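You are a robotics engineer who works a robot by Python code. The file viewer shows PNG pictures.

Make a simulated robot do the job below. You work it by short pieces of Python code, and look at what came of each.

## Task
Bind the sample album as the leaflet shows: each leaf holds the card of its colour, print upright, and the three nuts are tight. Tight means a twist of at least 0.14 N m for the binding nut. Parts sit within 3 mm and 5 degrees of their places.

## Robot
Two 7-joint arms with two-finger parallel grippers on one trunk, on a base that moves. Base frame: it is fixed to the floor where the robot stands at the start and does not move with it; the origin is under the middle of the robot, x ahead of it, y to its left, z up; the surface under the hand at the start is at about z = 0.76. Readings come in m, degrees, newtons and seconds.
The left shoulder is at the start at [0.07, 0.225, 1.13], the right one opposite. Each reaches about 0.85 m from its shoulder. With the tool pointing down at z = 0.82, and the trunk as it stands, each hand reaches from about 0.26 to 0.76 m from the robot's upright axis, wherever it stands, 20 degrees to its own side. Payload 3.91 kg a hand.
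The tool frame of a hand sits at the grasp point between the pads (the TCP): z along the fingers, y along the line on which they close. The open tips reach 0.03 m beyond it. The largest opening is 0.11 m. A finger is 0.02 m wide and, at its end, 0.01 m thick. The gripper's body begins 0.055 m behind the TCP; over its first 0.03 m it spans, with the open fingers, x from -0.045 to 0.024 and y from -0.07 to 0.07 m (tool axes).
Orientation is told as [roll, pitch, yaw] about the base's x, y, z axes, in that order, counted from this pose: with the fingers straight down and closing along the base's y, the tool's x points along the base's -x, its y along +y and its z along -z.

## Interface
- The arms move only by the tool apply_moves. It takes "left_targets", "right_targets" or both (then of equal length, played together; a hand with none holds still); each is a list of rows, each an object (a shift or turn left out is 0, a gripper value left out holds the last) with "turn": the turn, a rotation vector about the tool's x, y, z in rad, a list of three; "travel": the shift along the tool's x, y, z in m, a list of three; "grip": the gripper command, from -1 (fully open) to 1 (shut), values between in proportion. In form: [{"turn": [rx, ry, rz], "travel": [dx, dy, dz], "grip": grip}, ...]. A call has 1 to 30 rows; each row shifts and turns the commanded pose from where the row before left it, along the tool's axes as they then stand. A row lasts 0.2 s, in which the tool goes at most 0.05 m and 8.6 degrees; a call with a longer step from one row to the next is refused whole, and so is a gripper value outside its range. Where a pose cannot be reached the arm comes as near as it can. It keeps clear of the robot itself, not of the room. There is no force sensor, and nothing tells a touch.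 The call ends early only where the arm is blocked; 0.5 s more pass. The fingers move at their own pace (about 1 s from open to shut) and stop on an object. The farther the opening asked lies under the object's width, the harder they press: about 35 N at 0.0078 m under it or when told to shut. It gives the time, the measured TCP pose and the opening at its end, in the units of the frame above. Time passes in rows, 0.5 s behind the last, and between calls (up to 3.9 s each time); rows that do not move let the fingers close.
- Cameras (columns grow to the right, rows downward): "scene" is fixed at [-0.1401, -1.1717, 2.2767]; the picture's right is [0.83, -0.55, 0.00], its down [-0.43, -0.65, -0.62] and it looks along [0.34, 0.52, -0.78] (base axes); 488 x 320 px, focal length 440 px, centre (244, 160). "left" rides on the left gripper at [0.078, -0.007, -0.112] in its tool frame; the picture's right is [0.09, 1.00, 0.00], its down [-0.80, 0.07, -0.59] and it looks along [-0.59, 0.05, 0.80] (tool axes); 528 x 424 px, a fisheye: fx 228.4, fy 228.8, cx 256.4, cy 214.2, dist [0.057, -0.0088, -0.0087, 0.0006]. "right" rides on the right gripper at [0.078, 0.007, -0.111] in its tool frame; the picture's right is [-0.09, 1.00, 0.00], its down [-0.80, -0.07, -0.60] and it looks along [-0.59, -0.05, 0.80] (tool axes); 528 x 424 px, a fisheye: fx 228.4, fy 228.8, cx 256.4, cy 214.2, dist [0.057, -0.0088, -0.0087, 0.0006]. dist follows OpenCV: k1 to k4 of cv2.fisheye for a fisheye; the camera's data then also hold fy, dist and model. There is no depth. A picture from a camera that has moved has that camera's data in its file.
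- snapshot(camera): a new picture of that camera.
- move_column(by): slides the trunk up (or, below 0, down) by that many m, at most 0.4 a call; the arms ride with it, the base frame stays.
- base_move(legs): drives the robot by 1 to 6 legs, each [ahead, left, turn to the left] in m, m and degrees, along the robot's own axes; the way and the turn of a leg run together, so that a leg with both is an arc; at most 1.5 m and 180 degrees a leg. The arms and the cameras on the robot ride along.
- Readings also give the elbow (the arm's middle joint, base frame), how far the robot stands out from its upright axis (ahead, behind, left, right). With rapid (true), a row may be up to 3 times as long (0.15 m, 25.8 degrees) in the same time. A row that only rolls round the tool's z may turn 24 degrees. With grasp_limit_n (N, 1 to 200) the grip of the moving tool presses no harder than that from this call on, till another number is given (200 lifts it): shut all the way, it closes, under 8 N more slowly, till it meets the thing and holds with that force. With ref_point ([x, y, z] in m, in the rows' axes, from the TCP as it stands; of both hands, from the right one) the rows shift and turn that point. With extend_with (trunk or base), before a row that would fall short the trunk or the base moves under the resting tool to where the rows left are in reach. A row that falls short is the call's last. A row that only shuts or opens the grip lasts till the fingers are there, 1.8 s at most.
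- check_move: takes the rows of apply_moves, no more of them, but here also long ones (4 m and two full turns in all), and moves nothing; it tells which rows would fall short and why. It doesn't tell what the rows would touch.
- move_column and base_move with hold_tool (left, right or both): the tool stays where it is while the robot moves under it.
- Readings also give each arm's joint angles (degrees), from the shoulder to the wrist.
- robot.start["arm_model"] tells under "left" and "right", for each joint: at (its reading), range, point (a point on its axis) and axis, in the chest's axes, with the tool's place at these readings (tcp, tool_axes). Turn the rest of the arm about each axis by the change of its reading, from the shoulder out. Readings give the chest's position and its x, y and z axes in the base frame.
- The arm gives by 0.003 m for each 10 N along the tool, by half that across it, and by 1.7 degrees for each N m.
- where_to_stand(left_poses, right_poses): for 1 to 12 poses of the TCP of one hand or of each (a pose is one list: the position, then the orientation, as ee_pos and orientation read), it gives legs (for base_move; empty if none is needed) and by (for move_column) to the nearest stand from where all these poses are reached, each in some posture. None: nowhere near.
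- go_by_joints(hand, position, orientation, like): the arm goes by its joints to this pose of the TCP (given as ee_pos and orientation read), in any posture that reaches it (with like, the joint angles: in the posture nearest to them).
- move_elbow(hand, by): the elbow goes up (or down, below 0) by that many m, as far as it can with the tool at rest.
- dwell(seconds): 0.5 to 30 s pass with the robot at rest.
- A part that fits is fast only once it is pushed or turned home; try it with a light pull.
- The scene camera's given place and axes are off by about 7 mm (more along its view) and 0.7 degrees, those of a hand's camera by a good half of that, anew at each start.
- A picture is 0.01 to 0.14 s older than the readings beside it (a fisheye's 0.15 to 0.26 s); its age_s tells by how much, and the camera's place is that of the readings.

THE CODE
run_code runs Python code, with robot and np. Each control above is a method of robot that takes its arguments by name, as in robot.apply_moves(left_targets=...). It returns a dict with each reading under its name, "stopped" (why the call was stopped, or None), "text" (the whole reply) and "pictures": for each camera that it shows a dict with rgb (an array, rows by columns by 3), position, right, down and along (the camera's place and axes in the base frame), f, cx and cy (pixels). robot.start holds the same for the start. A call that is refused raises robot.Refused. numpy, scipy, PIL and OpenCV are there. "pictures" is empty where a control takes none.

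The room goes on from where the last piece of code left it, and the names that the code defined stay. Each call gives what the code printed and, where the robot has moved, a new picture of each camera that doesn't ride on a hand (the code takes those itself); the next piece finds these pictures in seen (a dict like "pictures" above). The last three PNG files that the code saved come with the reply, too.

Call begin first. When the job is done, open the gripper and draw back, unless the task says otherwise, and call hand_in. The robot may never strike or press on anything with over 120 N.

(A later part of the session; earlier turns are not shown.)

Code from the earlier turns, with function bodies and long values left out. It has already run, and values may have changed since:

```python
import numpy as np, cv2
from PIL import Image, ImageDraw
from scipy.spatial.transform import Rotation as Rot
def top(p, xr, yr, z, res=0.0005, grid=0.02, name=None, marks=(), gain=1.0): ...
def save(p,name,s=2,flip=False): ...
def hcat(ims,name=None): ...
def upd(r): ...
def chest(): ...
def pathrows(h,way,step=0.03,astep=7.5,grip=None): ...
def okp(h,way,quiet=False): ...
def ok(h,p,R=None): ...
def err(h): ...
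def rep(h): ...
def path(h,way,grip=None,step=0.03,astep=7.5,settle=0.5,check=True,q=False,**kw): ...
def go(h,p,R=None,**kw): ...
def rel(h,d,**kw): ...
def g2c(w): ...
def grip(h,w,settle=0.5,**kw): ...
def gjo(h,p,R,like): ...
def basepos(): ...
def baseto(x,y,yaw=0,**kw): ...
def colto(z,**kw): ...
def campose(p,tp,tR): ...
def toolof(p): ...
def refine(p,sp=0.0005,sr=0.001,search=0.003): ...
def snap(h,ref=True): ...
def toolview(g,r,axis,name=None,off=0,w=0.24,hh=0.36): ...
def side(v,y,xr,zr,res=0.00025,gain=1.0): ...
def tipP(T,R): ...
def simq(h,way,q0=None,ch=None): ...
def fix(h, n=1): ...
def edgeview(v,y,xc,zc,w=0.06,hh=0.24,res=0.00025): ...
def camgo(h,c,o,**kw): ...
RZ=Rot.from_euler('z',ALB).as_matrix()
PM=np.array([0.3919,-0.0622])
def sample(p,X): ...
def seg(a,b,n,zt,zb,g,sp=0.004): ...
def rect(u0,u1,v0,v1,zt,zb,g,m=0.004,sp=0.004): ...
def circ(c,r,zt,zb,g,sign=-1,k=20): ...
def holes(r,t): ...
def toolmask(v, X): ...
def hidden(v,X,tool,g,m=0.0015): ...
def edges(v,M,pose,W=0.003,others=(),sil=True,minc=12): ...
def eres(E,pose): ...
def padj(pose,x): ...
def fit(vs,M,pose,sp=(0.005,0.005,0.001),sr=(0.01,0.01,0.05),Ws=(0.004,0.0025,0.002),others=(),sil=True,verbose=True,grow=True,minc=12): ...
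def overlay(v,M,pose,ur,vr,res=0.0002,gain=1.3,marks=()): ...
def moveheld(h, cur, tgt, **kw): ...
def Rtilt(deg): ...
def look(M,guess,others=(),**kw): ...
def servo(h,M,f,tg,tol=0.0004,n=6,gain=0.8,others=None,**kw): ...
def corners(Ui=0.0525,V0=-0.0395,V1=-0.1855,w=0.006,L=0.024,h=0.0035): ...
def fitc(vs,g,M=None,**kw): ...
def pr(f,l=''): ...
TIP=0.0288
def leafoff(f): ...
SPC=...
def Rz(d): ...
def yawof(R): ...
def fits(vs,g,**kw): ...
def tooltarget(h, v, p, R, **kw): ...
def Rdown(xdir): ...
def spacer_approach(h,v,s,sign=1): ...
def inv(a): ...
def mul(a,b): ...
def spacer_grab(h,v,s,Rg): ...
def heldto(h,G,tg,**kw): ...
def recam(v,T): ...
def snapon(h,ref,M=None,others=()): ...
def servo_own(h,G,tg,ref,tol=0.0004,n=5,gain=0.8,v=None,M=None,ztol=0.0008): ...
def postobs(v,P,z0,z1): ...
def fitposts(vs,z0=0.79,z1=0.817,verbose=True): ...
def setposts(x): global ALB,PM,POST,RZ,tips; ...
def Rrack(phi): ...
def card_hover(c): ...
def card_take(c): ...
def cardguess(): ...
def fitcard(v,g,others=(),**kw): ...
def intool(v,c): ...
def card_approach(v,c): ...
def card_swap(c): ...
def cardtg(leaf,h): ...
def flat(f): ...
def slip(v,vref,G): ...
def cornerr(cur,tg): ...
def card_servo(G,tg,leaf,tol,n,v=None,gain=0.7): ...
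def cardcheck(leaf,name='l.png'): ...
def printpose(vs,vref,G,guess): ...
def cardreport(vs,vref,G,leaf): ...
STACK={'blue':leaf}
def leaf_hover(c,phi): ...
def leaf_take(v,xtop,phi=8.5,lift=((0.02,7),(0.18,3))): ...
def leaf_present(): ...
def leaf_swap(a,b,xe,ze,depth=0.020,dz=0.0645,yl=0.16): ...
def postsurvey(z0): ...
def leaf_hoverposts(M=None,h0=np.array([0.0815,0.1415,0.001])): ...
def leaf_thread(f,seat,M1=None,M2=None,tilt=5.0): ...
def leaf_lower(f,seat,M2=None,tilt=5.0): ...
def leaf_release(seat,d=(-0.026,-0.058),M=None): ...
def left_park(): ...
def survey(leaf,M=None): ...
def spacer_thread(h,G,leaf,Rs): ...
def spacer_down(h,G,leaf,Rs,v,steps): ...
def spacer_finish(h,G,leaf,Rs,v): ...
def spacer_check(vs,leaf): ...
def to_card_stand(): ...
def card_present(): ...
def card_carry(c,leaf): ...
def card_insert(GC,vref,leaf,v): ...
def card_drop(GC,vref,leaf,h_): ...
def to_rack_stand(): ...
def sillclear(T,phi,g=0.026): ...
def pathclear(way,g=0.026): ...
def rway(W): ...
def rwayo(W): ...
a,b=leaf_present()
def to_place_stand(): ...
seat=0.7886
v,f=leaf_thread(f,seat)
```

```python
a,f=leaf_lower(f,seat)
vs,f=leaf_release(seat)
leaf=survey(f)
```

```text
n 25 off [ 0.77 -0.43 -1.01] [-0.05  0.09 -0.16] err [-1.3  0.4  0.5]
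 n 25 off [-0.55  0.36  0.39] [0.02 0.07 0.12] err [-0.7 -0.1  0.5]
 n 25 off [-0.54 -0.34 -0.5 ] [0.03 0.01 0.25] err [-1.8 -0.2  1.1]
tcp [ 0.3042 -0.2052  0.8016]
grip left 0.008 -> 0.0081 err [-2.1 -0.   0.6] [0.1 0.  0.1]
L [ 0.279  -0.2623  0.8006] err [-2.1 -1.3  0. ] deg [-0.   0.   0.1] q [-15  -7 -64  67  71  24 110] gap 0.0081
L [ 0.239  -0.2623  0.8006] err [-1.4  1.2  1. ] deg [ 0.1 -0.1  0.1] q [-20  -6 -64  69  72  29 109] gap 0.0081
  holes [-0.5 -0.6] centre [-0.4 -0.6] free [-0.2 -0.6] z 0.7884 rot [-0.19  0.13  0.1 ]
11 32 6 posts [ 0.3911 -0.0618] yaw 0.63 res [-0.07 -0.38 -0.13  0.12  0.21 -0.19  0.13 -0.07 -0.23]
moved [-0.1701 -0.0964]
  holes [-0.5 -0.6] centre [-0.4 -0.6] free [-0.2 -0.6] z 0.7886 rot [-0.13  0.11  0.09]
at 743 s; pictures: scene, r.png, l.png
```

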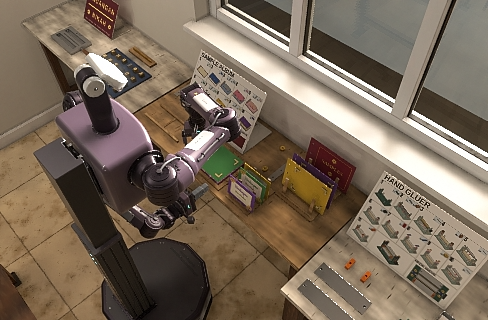

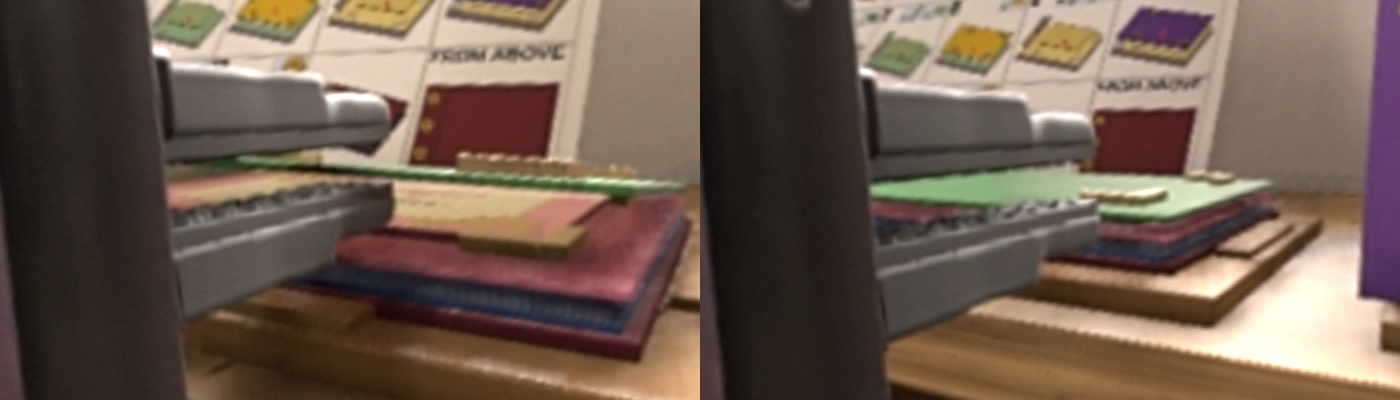

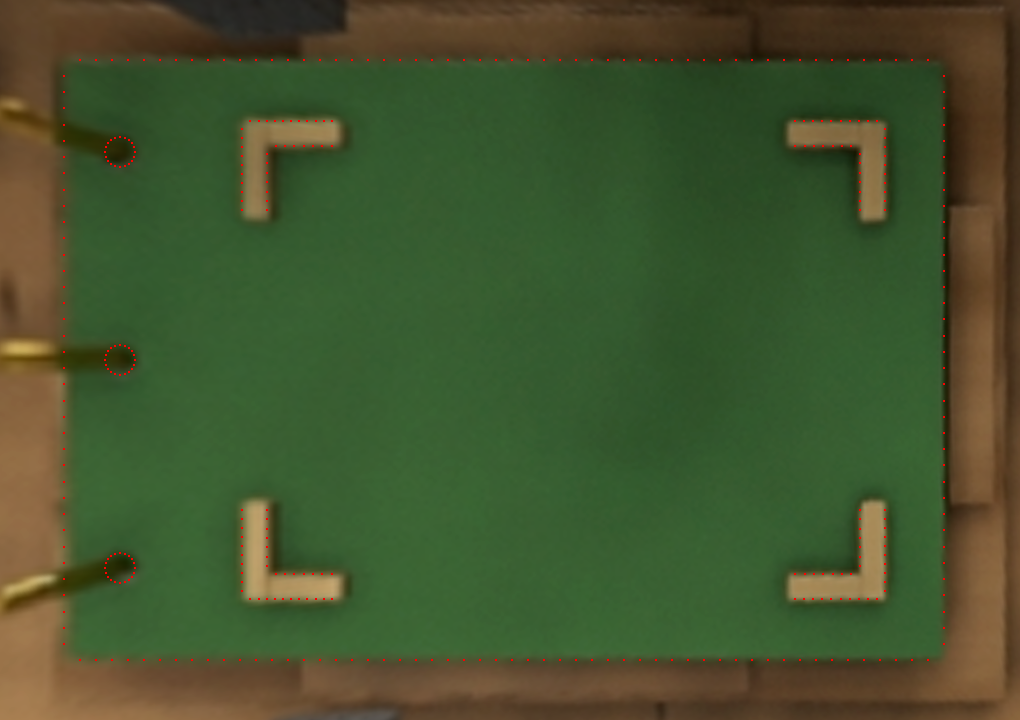

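```python
path('right',[([0.38,-0.25,0.97],[0,0,70]),([0.30,-0.45,1.0],[0,0,90])])
left_park()
colto(1.30); baseto(-0.03,0.05)
gjo('left',[0.36,0.32,1.06],[0,0,-150],[100,50,-115,110,-68,0,-20]); grip('left',0.11)
go('left',[0.50,0.33,0.92],[0,0,-90])
v1=snap('left'); print(v1['nref'])
go('left',[0.55,0.33,0.88],[0,0,-180])
v2=snap('left')
save(v1,'l.png',2,True)
hcat([top(v,(0.48,0.72),(0.16,0.36),0.765,0.0003,0.02,gain=1.2) for v in (v1,v2)],'r.png');
```

```text
R [ 0.3  -0.45  1.  ] err [-0.1 -0.1  0.5] deg [0. 0. 0.] q [ 125   59 -125  129  -76   10   66] gap 0.1101
L [0.24 0.03 1.03] err [ 0.   2.5 -0.4] deg [-0.2 -0.  -0.2] q [ -9 103 -45 117  29  70  63] gap 0.0081
chest [-0.0682 -0.2054  1.3025]
base [-0.0297  0.0492  0.3   ] chest [-0.0267  0.0517  1.3027]
L [0.36 0.32 1.06] err [ 0.6 -0.7 -0.9] deg [-0.2  0.1  0. ] q [ 118   64 -118  124  -81    9   -2] gap 0.0081
grip left 0.11 -> 0.1099 err [ 0.3 -0.9 -1.1] [0.3 0.1 0. ]
L [0.5  0.33 0.92] err [-1.7 -1.   0.5] deg [0.1 0.3 0.1] q [  94   42 -119   82  -64    7   41] gap 0.1099
0
L [0.55 0.33 0.88] err [-1.  -0.5  0.2] deg [-0.1  0.2 -0.1] q [  90   30 -126   63  -57   16  -52] gap 0.1099
at 772 s; pictures: scene, l.png, r.png
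```

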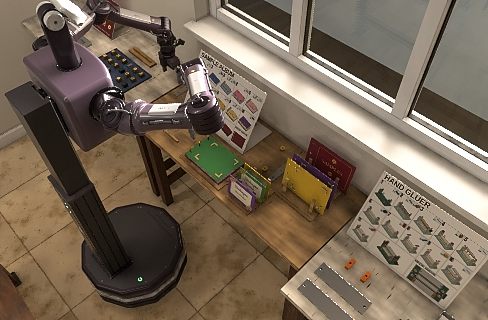

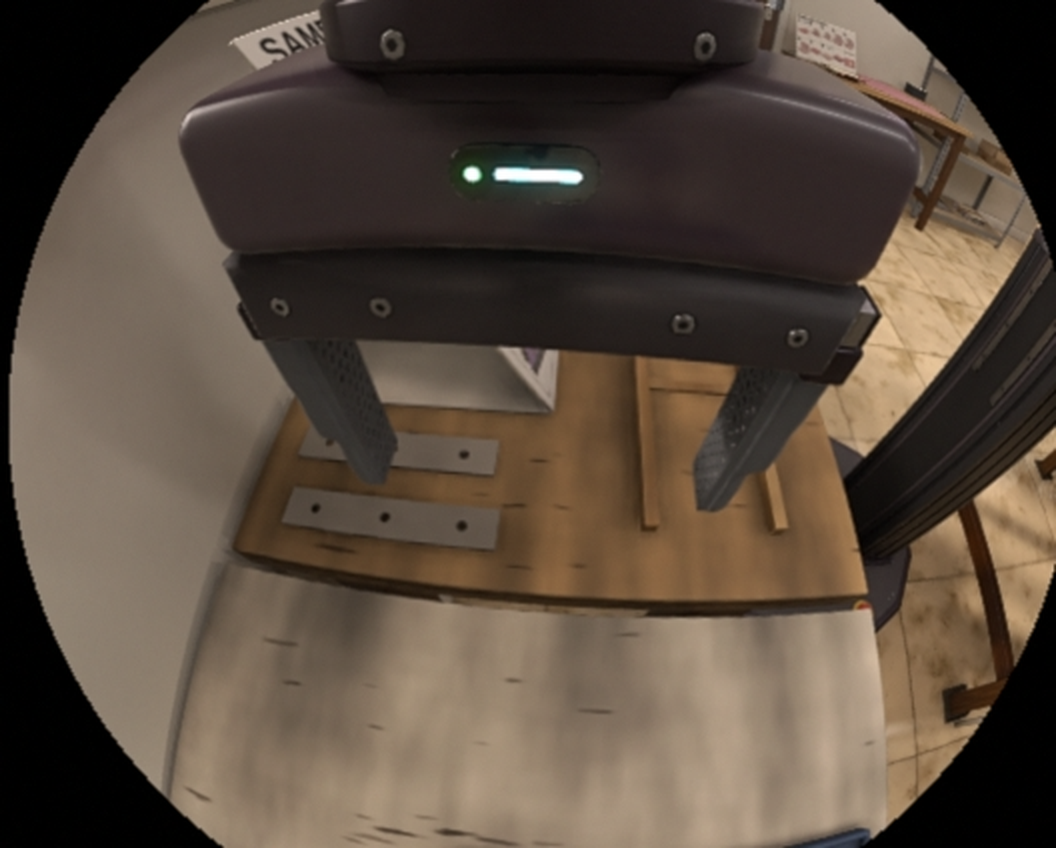

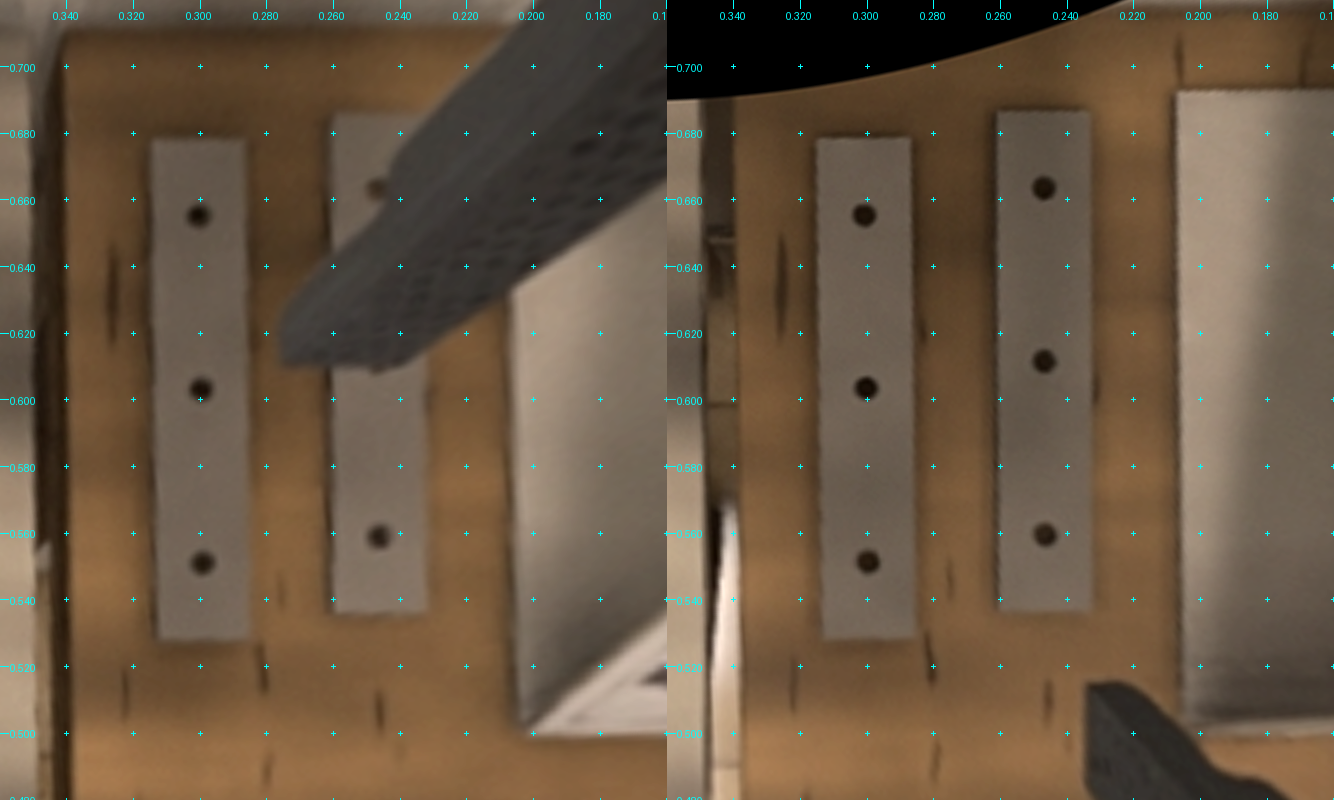

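```python
def spacer_approach(h,v,s,sign=1,du=0.0,w=0.044):
    Rg=Rdown(s[1][:,0]*sign)
    for dz in (0.02,0.004):
        tooltarget(h,v,s[0]+s[1][:,0]*du+[0,0,TIP+dz],Rg,grip=g2c(w),step=0.01); upd(robot.dwell(seconds=0.5))
        v=snap(h); s2=fits([v],s); d=v['tool'][1].T@(s2[0]-v['tool'][0])*1000; print('spacer in tool',np.round(d,2),'moved',np.round((s2[0]-s[0])*1000,1))
        overlay(v,SPC,s2,(-0.085,0.085),(-0.04,0.04)).save('l.png'); s=s2
        nE=len(edges(v,SPC,s,0.0015,minc=8)); assert nE>70,nE
    return v,s,Rg
def spacer_grab(h,v,s,Rg,du=0.0):
    tooltarget(h,v,s[0]+s[1][:,0]*du+[0,0,TIP-0.0035],Rg,step=0.003)
    grip(h,0.0235)
    rel(h,[0,0,0.03],step=0.006)
    v=snap(h); g=(s[0]+[0,0,0.03],s[1]); s2=fits([v],g,sp=(0.003,0.003,0.002),sr=(0.03,0.03,0.03))
    G=mul(inv(v['tool']),s2); print('in tool',np.round(G[0]*1000,2),np.round(np.degrees(Rot.from_matrix(G[1]@(Rg.T@s[1]).T).as_rotvec()),2))
    overlay(v,SPC,s2,(-0.085,0.085),(-0.04,0.04)).save('l.png'); return G
s=fits([v2],(np.array([0.6035,0.300,0.765]),Rz(0.6)))
v,s,Rg=spacer_approach('left',v2,s,du=-0.025,w=0.040)
```

```text
fit [0.6036 0.3004 0.765 ] rot [ 0.   -0.01  0.62] EF:0.08(8,0.12) EL:0.08(48,0.23) EN:0.07(8,0.17) ER:0.04(48,0.13) H0:0.34(20,0.09) H1:0.41(20,0.09) H2:0.39(20,0.07)
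L [0.5792 0.3008 0.8137] err [-0.4 -0.9  1.1] deg [-0.2  0.   0.1] q [  77   14 -125   36  -54   21  -57] gap 0.0402
fit [0.6032 0.3004 0.7656] rot [-0.01  0.02  0.64] EF:0.03(8,0.04) EL:0.02(48,0.09) EN:0.14(8,0.24) ER:0.04(48,0.10) H0:0.29(20,0.05) H1:0.30(20,0.04) H2:0.28(20,0.09)
spacer in tool [24.41  0.   49.05] moved [-0.3  0.   0.6]
L [0.5786 0.3008 0.7975] err [-0.4 -1.2  0.6] deg [-0.2  0.1  0.2] q [  74   12 -127   31  -53   23  -57] gap 0.0402
fit [0.6032 0.3004 0.7655] rot [-0.01 -0.07  0.59] EF:0.03(8,0.05) EL:0.04(48,0.10) EN:0.09(8,0.29) ER:0.04(48,0.08) H0:0.25(20,0.06) H1:0.23(20,0.08) H2:0.29(20,0.11)
spacer in tool [25.16 -0.4  32.71] moved [-0.1  0.  -0.2]
at 778 s; pictures: scene, l.png
```

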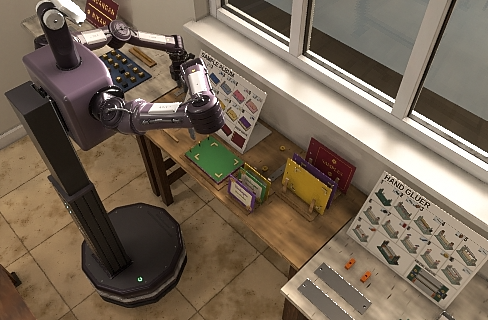

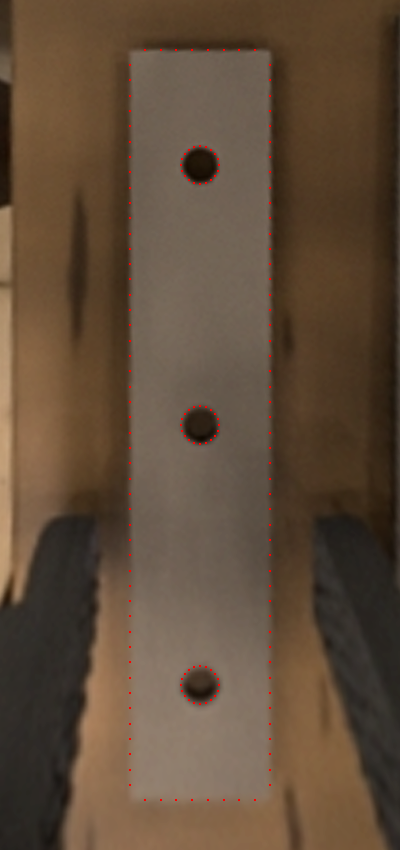

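```python
G=spacer_grab('left',v,s,Rg,du=-0.025)
def left_spacer_carry(G):
    path('left',[([0.47,0.31,0.86],None),([0.36,0.26,0.93],None)])
    baseto(-0.05,-0.27); 
    if abs(chest()[0][2]-1.32)>0.01: colto(1.32)
    p,R=mul((np.r_[PM,0.88],RZ),inv(G)); go('left',p,R)
def spacer_thread(h,G,leaf,Rs):
    heldto(h,G,(np.r_[PM,0.836],Rs),step=0.015)
    v=snapon(h,leaf); s=fits([v],mul(v['tool'],G),sp=(0.001,0.001,0.001),sr=(0.01,0.01,0.02),Ws=(0.0015,0.0015)); G=mul(inv(v['tool']),s); print(np.round(G[0]*1000,2))
    steps=[(z,t,n) for z,t,n in [(0.8285,0.0005,4),(0.8245,0.0007,2),(0.820,0.0008,1),(0.814,0.0008,1)] if z>leaf[0][2]+0.007]
    return spacer_down(h,G,leaf,Rs,v,steps),G
left_spacer_carry(G)
v,G=spacer_thread('left',G,leaf,RZ)
```

```text
L [0.5787 0.3013 0.7901] err [ 0.2 -0.4  1.4] deg [-0.2  0.   0.3] q [  74   12 -128   30  -52   24  -57] gap 0.0402
grip left 0.0235 -> 0.0272 err [-0.1 -0.4  0.9] [-0.1  0.1 -0.2]
L [0.5787 0.3013 0.8201] err [-0.3  1.4  0.7] deg [ 0.   0.2 -0.2] q [  79   16 -125   40  -55   20  -57] gap 0.0272
fit [0.6014 0.3015 0.7957] rot [-0.15  0.08  0.06] EF:0.01(8,0.04) EL:0.05(28,0.07) ER:0.07(33,0.10) H0:0.24(20,0.06) H1:0.22(20,0.08) H2:0.15(20,0.07)
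in tool [23.9   0.35 25.19] [-0.22 -0.01  0.1 ]
L [0.36 0.26 0.93] err [-2.2 -0.9  1. ] deg [-0.1  0.2 -0.2] q [  95   50 -118  117  -67   -8  -26] gap 0.0272
base [-0.0521 -0.2692  0.1   ] chest [-0.0471 -0.2666  1.2986]
chest [-0.0466 -0.2668  1.3191]
L [ 0.3672 -0.0619  0.9052] err [-0.8  1.3  0.2] deg [-0.1  0.1 -0.3] q [  89   45 -119  106  -62   -8  -31] gap 0.0272
L [ 0.3672 -0.0619  0.8612] err [-1.   0.2  0.3] deg [-0.1  0.1 -0.3] q [  84   42 -120  100  -57  -11  -34] gap 0.0272
fit [ 0.39   -0.0613  0.8353] rot [-0.16  0.29  0.4 ] EF:0.06(8,0.03) EL:0.06(28,0.07) ER:0.10(34,0.06) H0:0.25(20,0.07) H1:0.31(20,0.24) H2:0.08(20,0.14)
[23.89  0.35 25.32]
  off [-0.04  0.33  1.18] [ 0.28  0.05 -0.24] dleaf [-0.2  0.2 -0.6] err [-0.4  0.1  1.2]
  off [ 1.28  0.27 -0.72] [-0.11 -0.27  0.27] dleaf [ 0.1 -0.4  0. ] err [-0.4  0.8 -0.4]
  off [ 0.39 -0.38  0.41] [0.28 0.17 0.27] dleaf [-0.3  0.1 -0.7] err [1.1 0.3 0.4]
0.8285 slip [-0.   -0.07  0.3 ] [-0.   -0.33  0.09]
  off [-0.15 -0.08 -0.17] [-0.05 -0.13 -0.24] dleaf [-0.2  0.  -0.8] err [ 0.6  0.3 -0. ]
0.8245 slip [ 0.   -0.13 -0.22] [ 0.   -0.13  0.02]
  off [-0.3   0.07  0.55] [-0.04 -0.15 -0.24] dleaf [-0.3  0.3 -0.9] err [0.9 0.4 1.1]
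0.82 slip [ 0.   -0.14 -0.38] [ 0.   -0.27  0.02]
  off [-0.08 -0.43 -0.45] [-0.05 -0.05  0.25] dleaf [-0.6 -0.3 -0.3] err [0.7 1.1 0.6]
0.814 slip [-0.   -0.07  0.08] [-0.   -0.11 -0.  ]
L [ 0.3671 -0.0625  0.8387] err [0.7 1.1 0.6] deg [ 0.  -0.3  0.1] q [  81   40 -121   97  -54  -12  -34] gap 0.0272
at 802 s; pictures: scene, l.png
```

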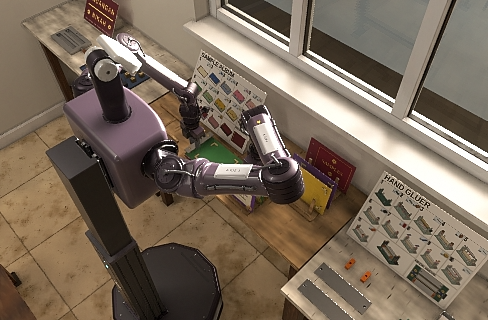

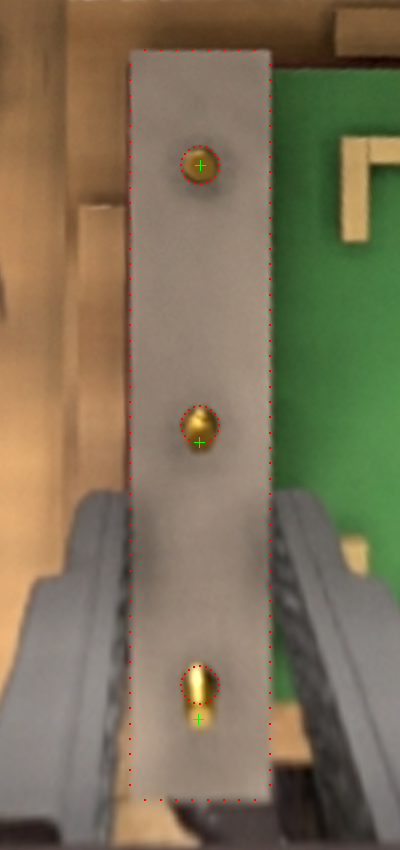

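```python
def surveyL(leaf,M=None):
    vs=[]
    for c,o in [([0.46,0.02,0.99],[0,0,-135]),([0.39,0.04,0.99],[0,0,-90]),([0.29,-0.03,0.99],[0,0,-30]),([0.39,-0.15,0.99],[0,0,-90])]:
        camgo('left',c,o,q=True); vs.append(snap('left')); print(vs[-1]['nref'],end=' ')
    old=PM.copy(); setposts(fitposts(vs,min(leaf[0][2]+0.007,0.811),0.819)); print('moved',(PM-old)*1000)
    l=fitc(vs,leaf,M,sr=(0.003,0.003,0.02)); leafoff(l); return flat(l),vs
spacer_finish('left',G,leaf,RZ,v)
leaf,vs=surveyL(leaf); spacer_check(vs[1:3],leaf); Image.open('l.png').save('s.png')
path('left',[([0.36,-0.10,0.98],[0,0,-130]),([0.32,0.0,1.08],[0,0,-170])])
v=card_hover('green')
```

```text
off [-0.08 -0.35  0.4 ] [ 0.05 -0.1   0.28] dleaf [-0.5  0.4 -0.3] err [-0.1 -1.4  1.8]
0.8045452743014022 slip [0.   0.02 0.74] [-0.    0.02  0.01]
  off [-0.52  0.27 -0.49] [-0.06 -0.02 -0.26] dleaf [-0.3  0.1 -0.5] err [-1.2  0.5 -0. ]
0.7938106598917011 slip [-0.    0.03  0.79] [-0.   -0.61  0.13]
L [ 0.3673 -0.0618  0.8186] err [-1.2  0.5 -0. ] deg [ 0.1 -0.3  0. ] q [  78   39 -122   94  -51  -12  -36] gap 0.0272
grip left 0.038 -> 0.0381 err [ 0.5 -0.1  1.8] [-0.2 -0.1 -0.1]
L [ 0.3673 -0.0618  0.8886] err [-0.8  1.5  1.4] deg [-0.2 -0.1 -0.1] q [  87   44 -119  103  -59   -9  -32] gap 0.0381
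grip left 0.11 -> 0.1095 err [-1.1  1.7  1.6] [ 0.1 -0.  -0.1]
21 18 15 7 posts [ 0.3909 -0.0615] yaw 0.50 res [-0.29  0.11  0.57 -0.43 -0.22  0.12  0.13  0.3   0.3 ]
moved [-0.1626  0.3542]
  holes [-0.2 -0.6] centre [ 0.  -0.6] free [ 0.3 -0.6] z 0.7887 rot [-0.19  0.08  0.15]
fit [ 0.3911 -0.0614  0.7921] rot [-0.02  0.08  0.52] EF:0.11(14,0.20) EL:0.18(95,0.15) EN:0.08(8,0.12) ER:0.20(93,0.08)
spacer above leaf 3.4 [0.2 0.1]
L [0.32 0.   1.08] err [ 0.4  0.4 -1.5] deg [-0.2 -0.  -0.2] q [ 123   66 -122  128  -80    9  -20] gap 0.1095
R [ 0.4074 -0.4379  0.9114] err [ 0.3 -0.4  0.6] deg [-0.1 -0.  -0.2] q [  94   29 -126   89  -62   13   59] gap 0.0163
[ 0.4018 -0.4381  0.8839] 0.0163
at 826 s; pictures: scene, s.png, l.png, r.png
```

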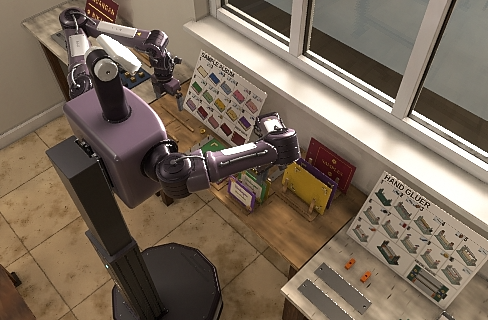

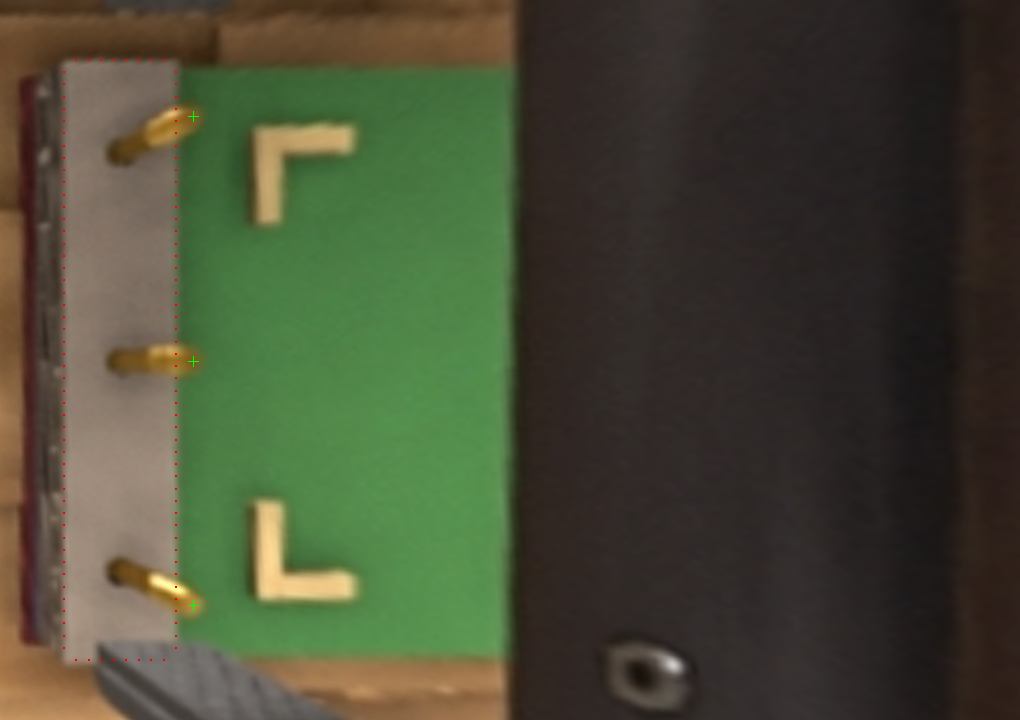

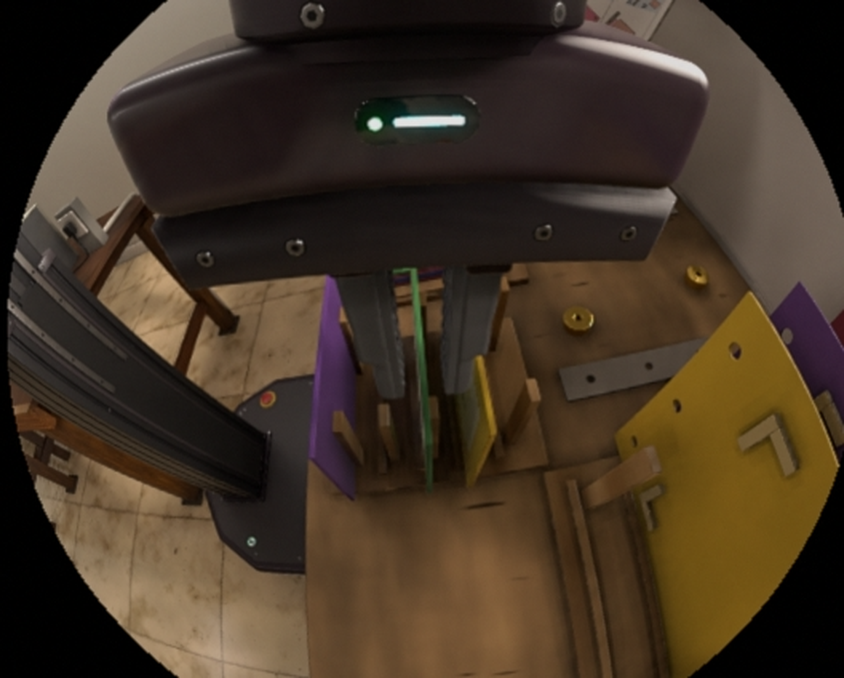

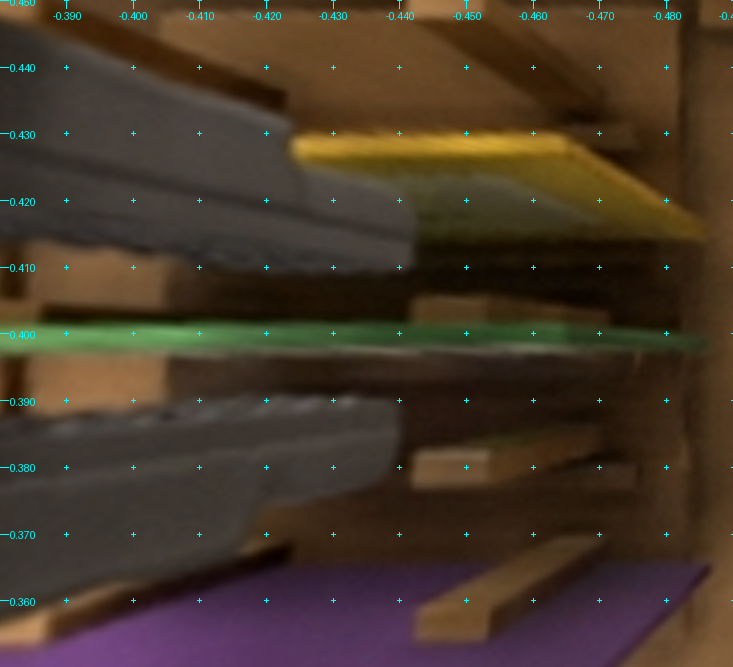

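```python
card_take('green')
vfull,cf=card_present()
v,c=card_approach(vfull,cf)
```

```text
R [ 0.4022 -0.438   0.8818] err [ 1.   0.  -0.4] deg [-0.1 -0.  -0.2] q [  90   28 -126   87  -59   11   59] gap 0.0163
grip right 0.0 -> 0.0016 err [ 0.2 -1.  -0.4] [-0.1  0.1 -0.1]
R [ 0.4179 -0.4378  0.9982] err [1.6 1.3 1.6] deg [-0.1  0.3 -0.1] q [ 105   32 -122   95  -70   18   60] gap 0.0016
R [ 0.31 -0.31  0.96] err [-0.7 -1.4  0.2] deg [-0.1  0.1 -0.2] q [  45   58 -110  105   28   33  137] gap 0.0016
L [ 0.3681 -0.2616  1.028 ] err [-0.6 -0.2  0.4] deg [ 0.3 -0.2 -0.2] q [ 106   12 -113  102  -68   11  -16] gap 0.1095
fit [ 0.3691 -0.2639  0.9622] rot [  -0.22   -0.04 -105.53] EF:0.03(34,0.08) EL:0.00(33,0.14) EN:-0.00(46,0.11) ER:-0.01(33,0.18)
  in tool [ 1.65  1.88 66.55] [-0.49 -0.09  0.24]
  in tool [-0.09  0.09 36.1 ] [ 0.26 -0.13  0.18]
  in tool [-0.05  0.08 29.6 ] [ 0.47 -0.01  0.16]
  in tool [ 0.79 -0.39 25.08] [-0.09  0.39 -0.3 ]
at 845 s; pictures: scene, l.png, r.png
```

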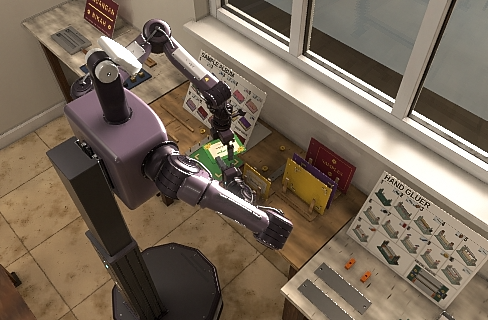

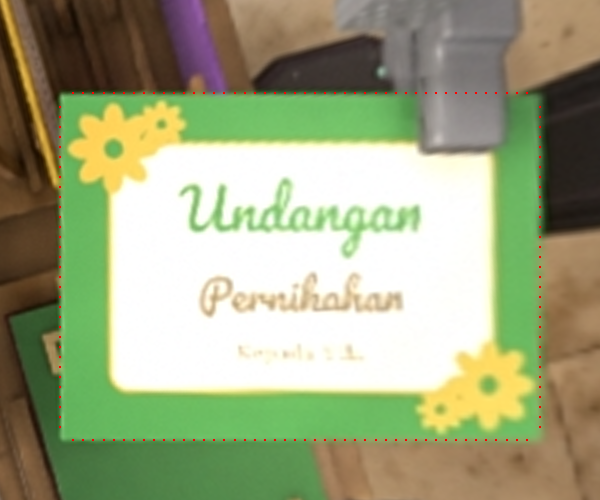

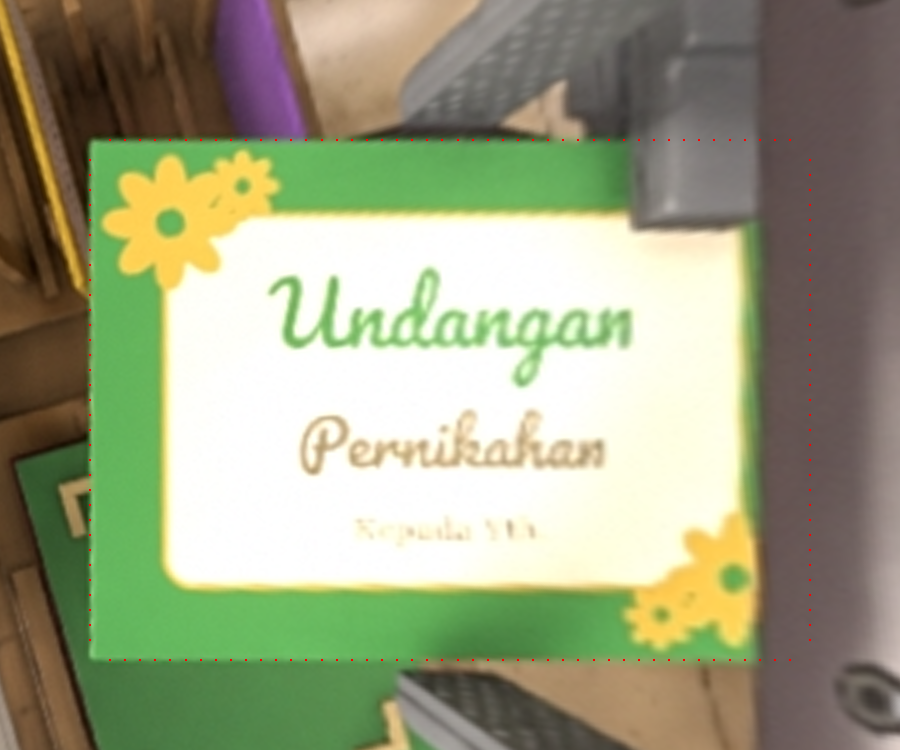

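```python
GC,vref,v=card_carry(c,leaf)
v,h_,sl=card_insert(GC,vref,leaf,v)
import os; os.remove('r.png')
```

```text
grip left 0.099 -> 0.1034 err [-1.3  1.   1. ] [ 0.5 -0.1 -0.2]
  in tool [ 0.11  0.38 24.16] [-0.33  0.26 -0.28]
grip right 0.02 -> 0.0198 err [-0.6 -0.3 -1.1] [ 0.   0.1 -0.2]
R [ 0.2944 -0.3679  0.96  ] err [ 0.4 -0.9  0.3] deg [ 0.   0.1 -0.2] q [  46   66 -112  106   30   40  138] gap 0.0198
fit [ 0.3684 -0.2638  0.9628] rot [   0.29    0.38 -105.48] EF:0.00(29,0.09) EL:-0.02(33,0.05) EN:-0.01(31,0.11)
  in tool [ 0.12  0.42 24.19] [-0.2   0.33 -0.25]
by print 7 0.03976906911610456
  in tool [ 0.04  0.23 24.18] [-0.72  0.18 -0.22]
L [ 0.3916 -0.1741  0.8828] err [-0.  -0.   1.8] deg [ 0.1  0.3 -0. ] q [  82   25 -112   92  -65   -8   67] gap 0.1034
  holes [-0.4 -0.9] centre [ 0.  -0.9] free [ 0.5 -0.9] z 0.7890 rot [ 0.   -0.    0.25]
L [ 0.3916 -0.1741  0.8258] err [-1.5  1.2  1.4] deg [ 0.1  0.3 -0. ] q [  76   22 -114   84  -59  -10   62] gap 0.1034
slip [-0.    0.01 -0.01  0.   -0.   -0.04]
  in tool [-0.22  0.56 24.13] [-0.17  0.06 -0.17]
  off [-1.8   1.63  5.74] [ 0.17  0.3  -0.1 ] worst 1.92 err [-1.5  1.2  1.4]
  off [-0.42 -0.01 -0.63] [-0.12 -0.02 -0.03] worst 0.46 err [-1.5  1.   2.2]
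  off [-0.42 -0.01  2.17] [-0.12 -0.02 -0.03] worst 0.46 err [-1.5  1.   2.2]
  off [-0.96  0.48  0.94] [ 0.07  0.22 -0.06] worst 1.03 err [-1.3  0.8  2.2]
slip [-0.01  0.01 -0.01  0.   -0.01 -0.04]
  off [-0.96  0.48  0.94] [ 0.07  0.22 -0.06] worst 1.03 err [-1.3  0.8  2.2]
  off [-0.92  0.42  0.68] [ 0.07  0.49 -0.06] worst 1.00 err [-1.8  1.   2.8]
slip [-0.01  0.01 -0.01  0.   -0.01 -0.04]
  off [-0.92  0.42  0.68] [ 0.07  0.49 -0.06] worst 1.00 err [-1.8  1.   2.8]
  off [ 0.44  0.16 -1.28] [-0.18 -0.35 -0.09] worst 0.55 err [-1.3  1.4  1.2]
slip [-0.03  0.03 -0.03 -0.01  0.01 -0.03]
at 864 s; pictures: scene, l.png
```

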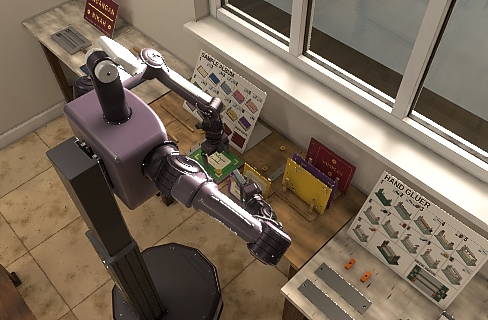

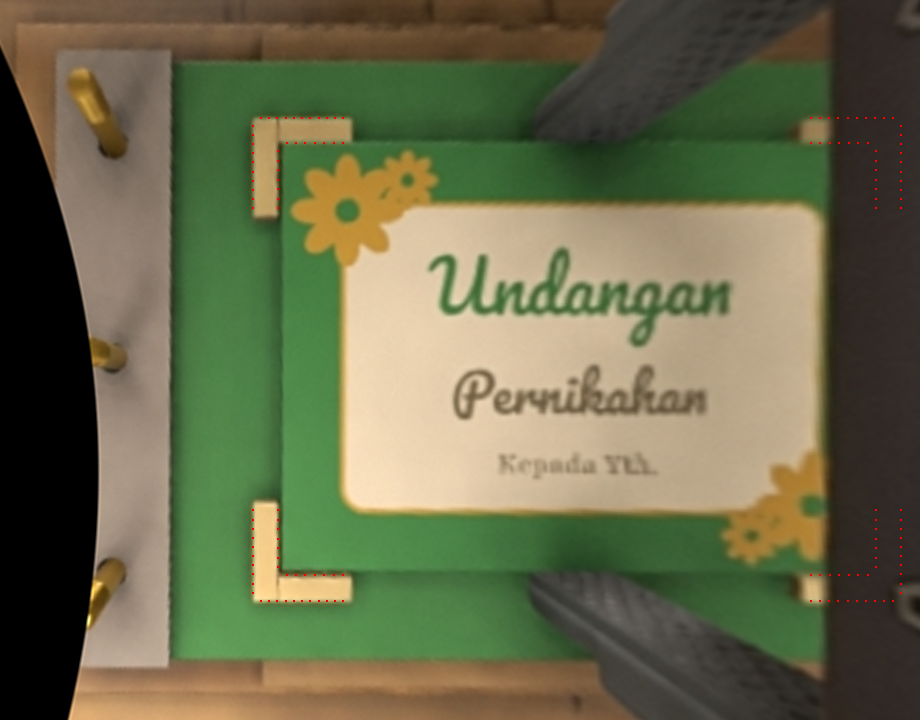

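```python
l2=card_drop(GC,vref,leaf,max(h_,0.0047)); Image.open('l.png').save('s.png')
leaf=flat(l2); STACK['green']=leaf
to_rack_stand()
v=leaf_hover('yellow',9.7)
```

```text
L [ 0.3938 -0.1755  0.8162] err [-1.2  1.5  1.3] deg [-0.1  0.3 -0. ] q [  74   22 -115   82  -57  -11   61] gap 0.1034
[-0.04  0.03 -0.03 -0.01  0.01 -0.03] [0.4543 0.1934 4.6084]
grip left 0.11 -> 0.1097 err [-0.8  1.3  1.2] [ 0.   0.4 -0.1]
  holes [-0.2 -1.2] centre [ 0.  -1.2] free [ 0.3 -1.2] z 0.7890 rot [0.05 0.01 0.12]
card in pocket: mm [0.44 0.16 2.3 ] deg [-0.28 -1.28  0.01] 8 0.02
card in pocket: mm [0.36 0.24 2.43] deg [ 0.31 -0.46 -0.06] 8 0.02
L [ 0.28 -0.09  1.07] err [-0.5  2.5  2.4] deg [ 0.1 -0.1 -0.3] q [  72   87 -116  116    2   61   47] gap 0.0298
R [ 0.37 -0.49  1.06] err [-0.2  0.7  0. ] deg [ 0.1 -0.1 -0.3] q [ 109   54 -112  117  -79    7   62] gap 0.0261
base [-0.0205 -0.3266  0.    ] chest [-0.0147 -0.3268  1.3211]
chest [-0.0149 -0.3252  1.2882]
R [ 0.5525 -0.5569  0.9594] err [ 0.8 -0.8  0.7] deg [-0.1 -0.1  0.1] q [  98   23 -125   61  -73   28   37] gap 0.0218
[ 0.5469 -0.5581  0.9323] 0.0218
at 890 s; pictures: scene, s.png, l.png, r.png
```

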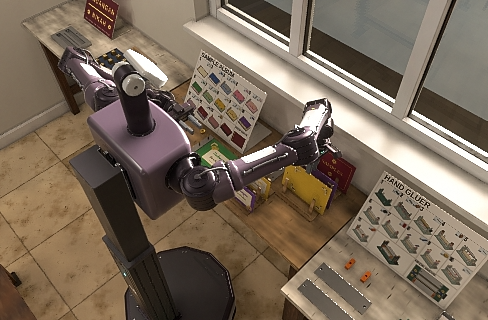

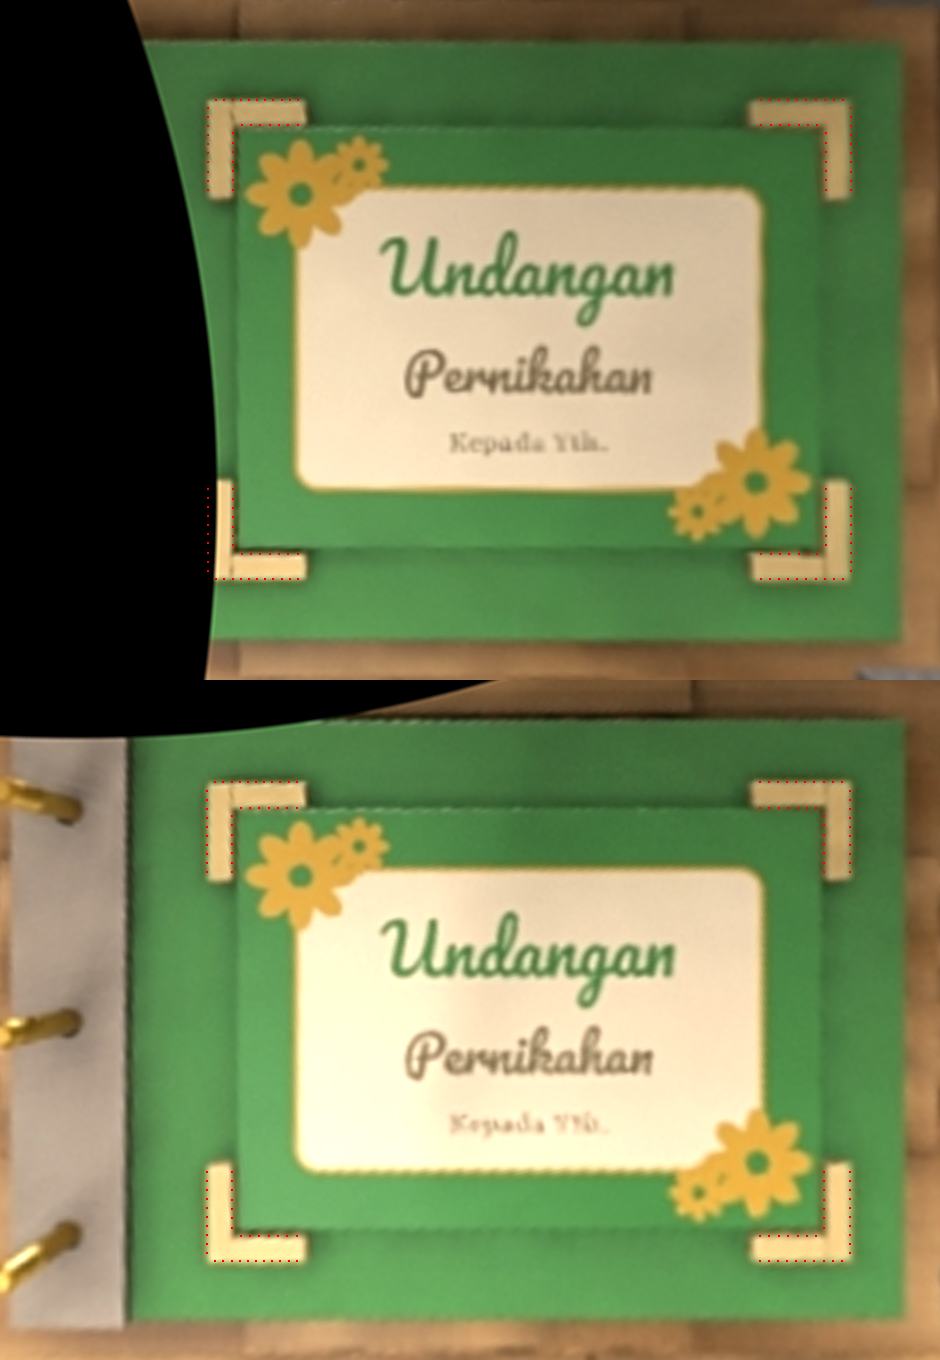

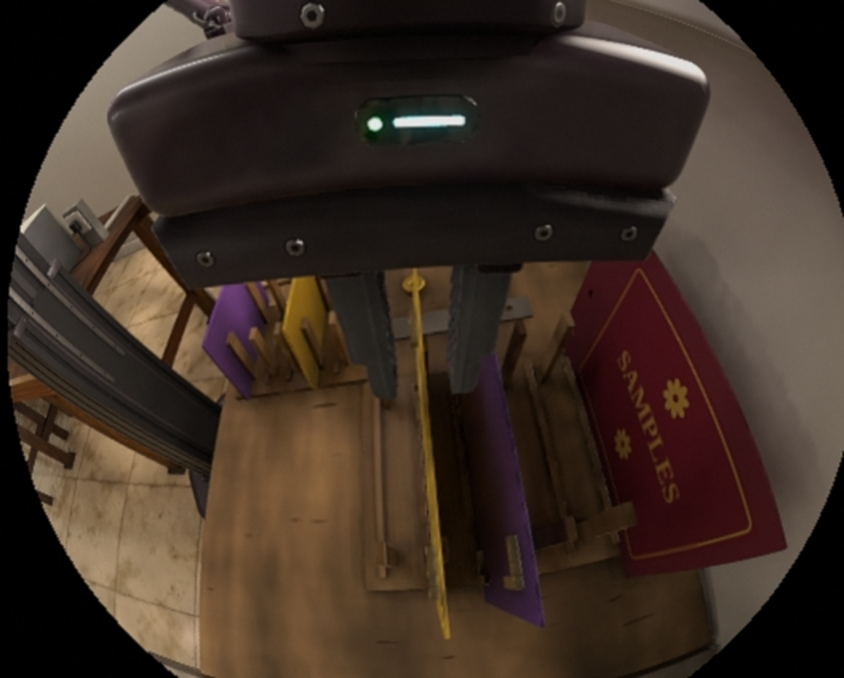

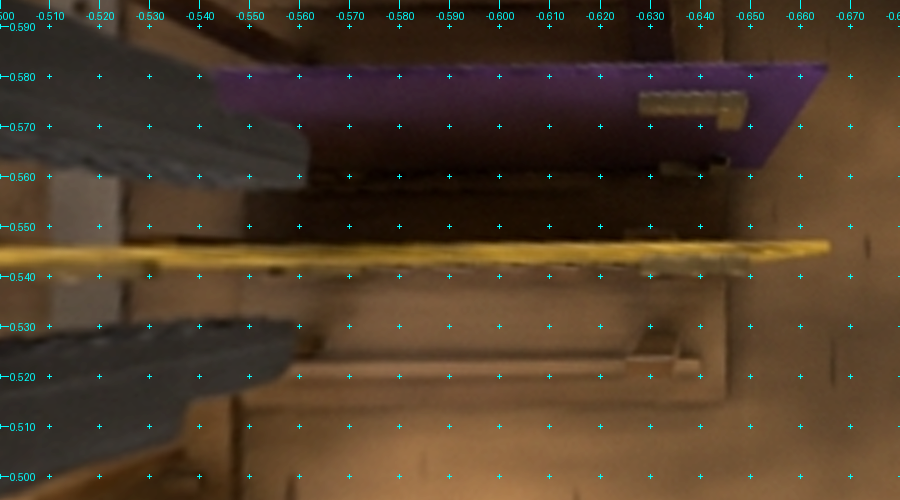

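```python
leaf_take(v,0.5452)
a,b=leaf_present()
```

```text
R [ 0.5444 -0.5556  0.9259] err [-0.3 -1.4  0.2] deg [ 0.  0. -0.] q [  97   24 -127   64  -68   26   40] gap 0.0218
grip right 0.0 -> 0.0012 err [ 0.3 -1.8  1.1] [0.1 0.4 0.3]
R [ 0.53   -0.5558  1.1075] err [-1.2 -0.6  2.2] deg [0.2 0.3 0.3] q [ 122   31 -127   82  -77   32   44] gap 0.0012
R [ 0.32 -0.42  1.08] err [ 0.6 -2.7  1.4] deg [0.  0.  0.4] q [  87   80 -128  125    8   47   56] gap 0.0012
L [ 0.32  -0.2    1.037] err [-0.3 -0.7 -1.2] deg [-0.  -0.2  0. ] q [  74   80 -120  118    8   53   50] gap 0.0298
[ 0.3194 -0.2012  1.0362] [ 0.3196 -0.4223  1.0818] [-0.0615  0.0993  0.3968]
at 904 s; pictures: scene, l.png
```

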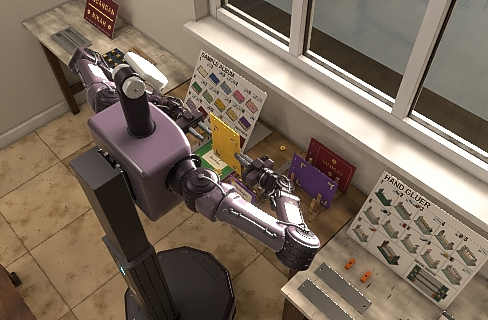

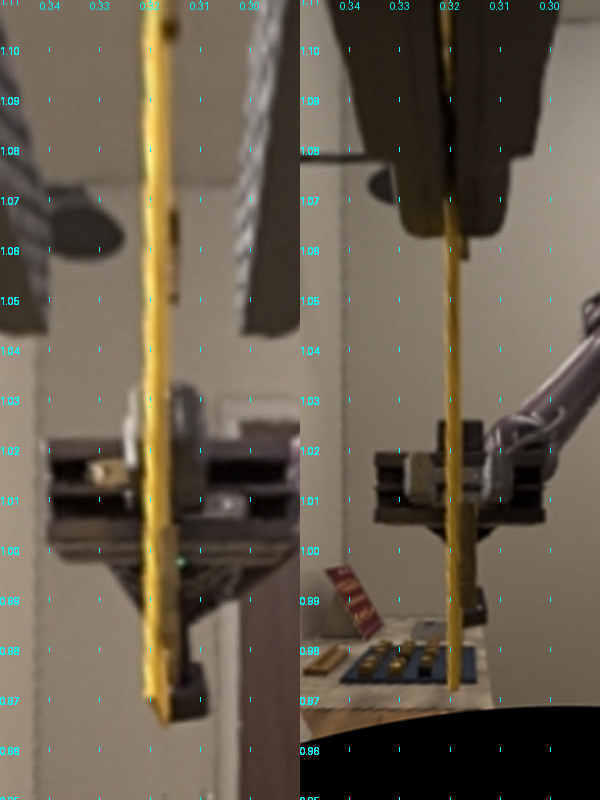

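```python
leaf_swap(a,b,0.3200,0.9705)
to_place_stand()
v,f=leaf_hoverposts()
ff=fitc([v],f); pr(ff,'corners only')
```

```text
yaw -0.14882202247895224
L [ 0.3206 -0.2511  1.0358] err [-0.  -0.6  0.3] deg [ 0.  -0.2  0.1] q [  71   73 -118  120   11   44   51] gap 0.0298
grip left 0.0 -> 0.001 err [0.3 0.2 1.1] [ 0.  -0.2  0.2]
grip right 0.025 -> 0.0254 err [-0.5 -1.2  1. ] [-0.   0.1  0.1]
R [ 0.32 -0.49  1.08] err [-1.2 -0.5  2.1] deg [-0.   0.1  0.2] q [  88   90 -126  122    0   59   52] gap 0.0254
R [ 0.42 -0.56  1.04] err [-0.7  0.2  1.5] deg [ 0.   0.1 -0. ] q [ 117   51 -121  114  -75   12    0] gap 0.1094
base [-0.0665 -0.2128 -0.2   ] chest [-0.0651 -0.211   1.2905]
chest [-0.0655 -0.2102  1.2475]
L [ 0.307 -0.203  0.85 ] err [-1.7 -0.2  0.9] deg [ 0.2  0.1 -0. ] q [-13  10 -66  91  69  13  99] gap 0.001
R [ 0.3354 -0.12    0.9085] err [ 0.9  0.7 -2.1] deg [ 0.2  0.3 -0.2] q [  99   -6 -113   86  -66   10   33] gap 0.1094
fit [ 0.3887 -0.0611  0.8542] rot [-0.17  0.26  0.62] EF:-0.31(27,0.07) EL:-0.27(28,0.10) EN:-0.26(47,0.16) ER:-0.18(20,0.08) H0:-0.19(20,0.31) H1:-0.24(20,0.30) H2:-0.28(20,0.21)
corners only [ 0.3888 -0.0613  0.8539] [-0.1   0.15  0.56]
at 930 s; pictures: scene, l.png, r.png
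```

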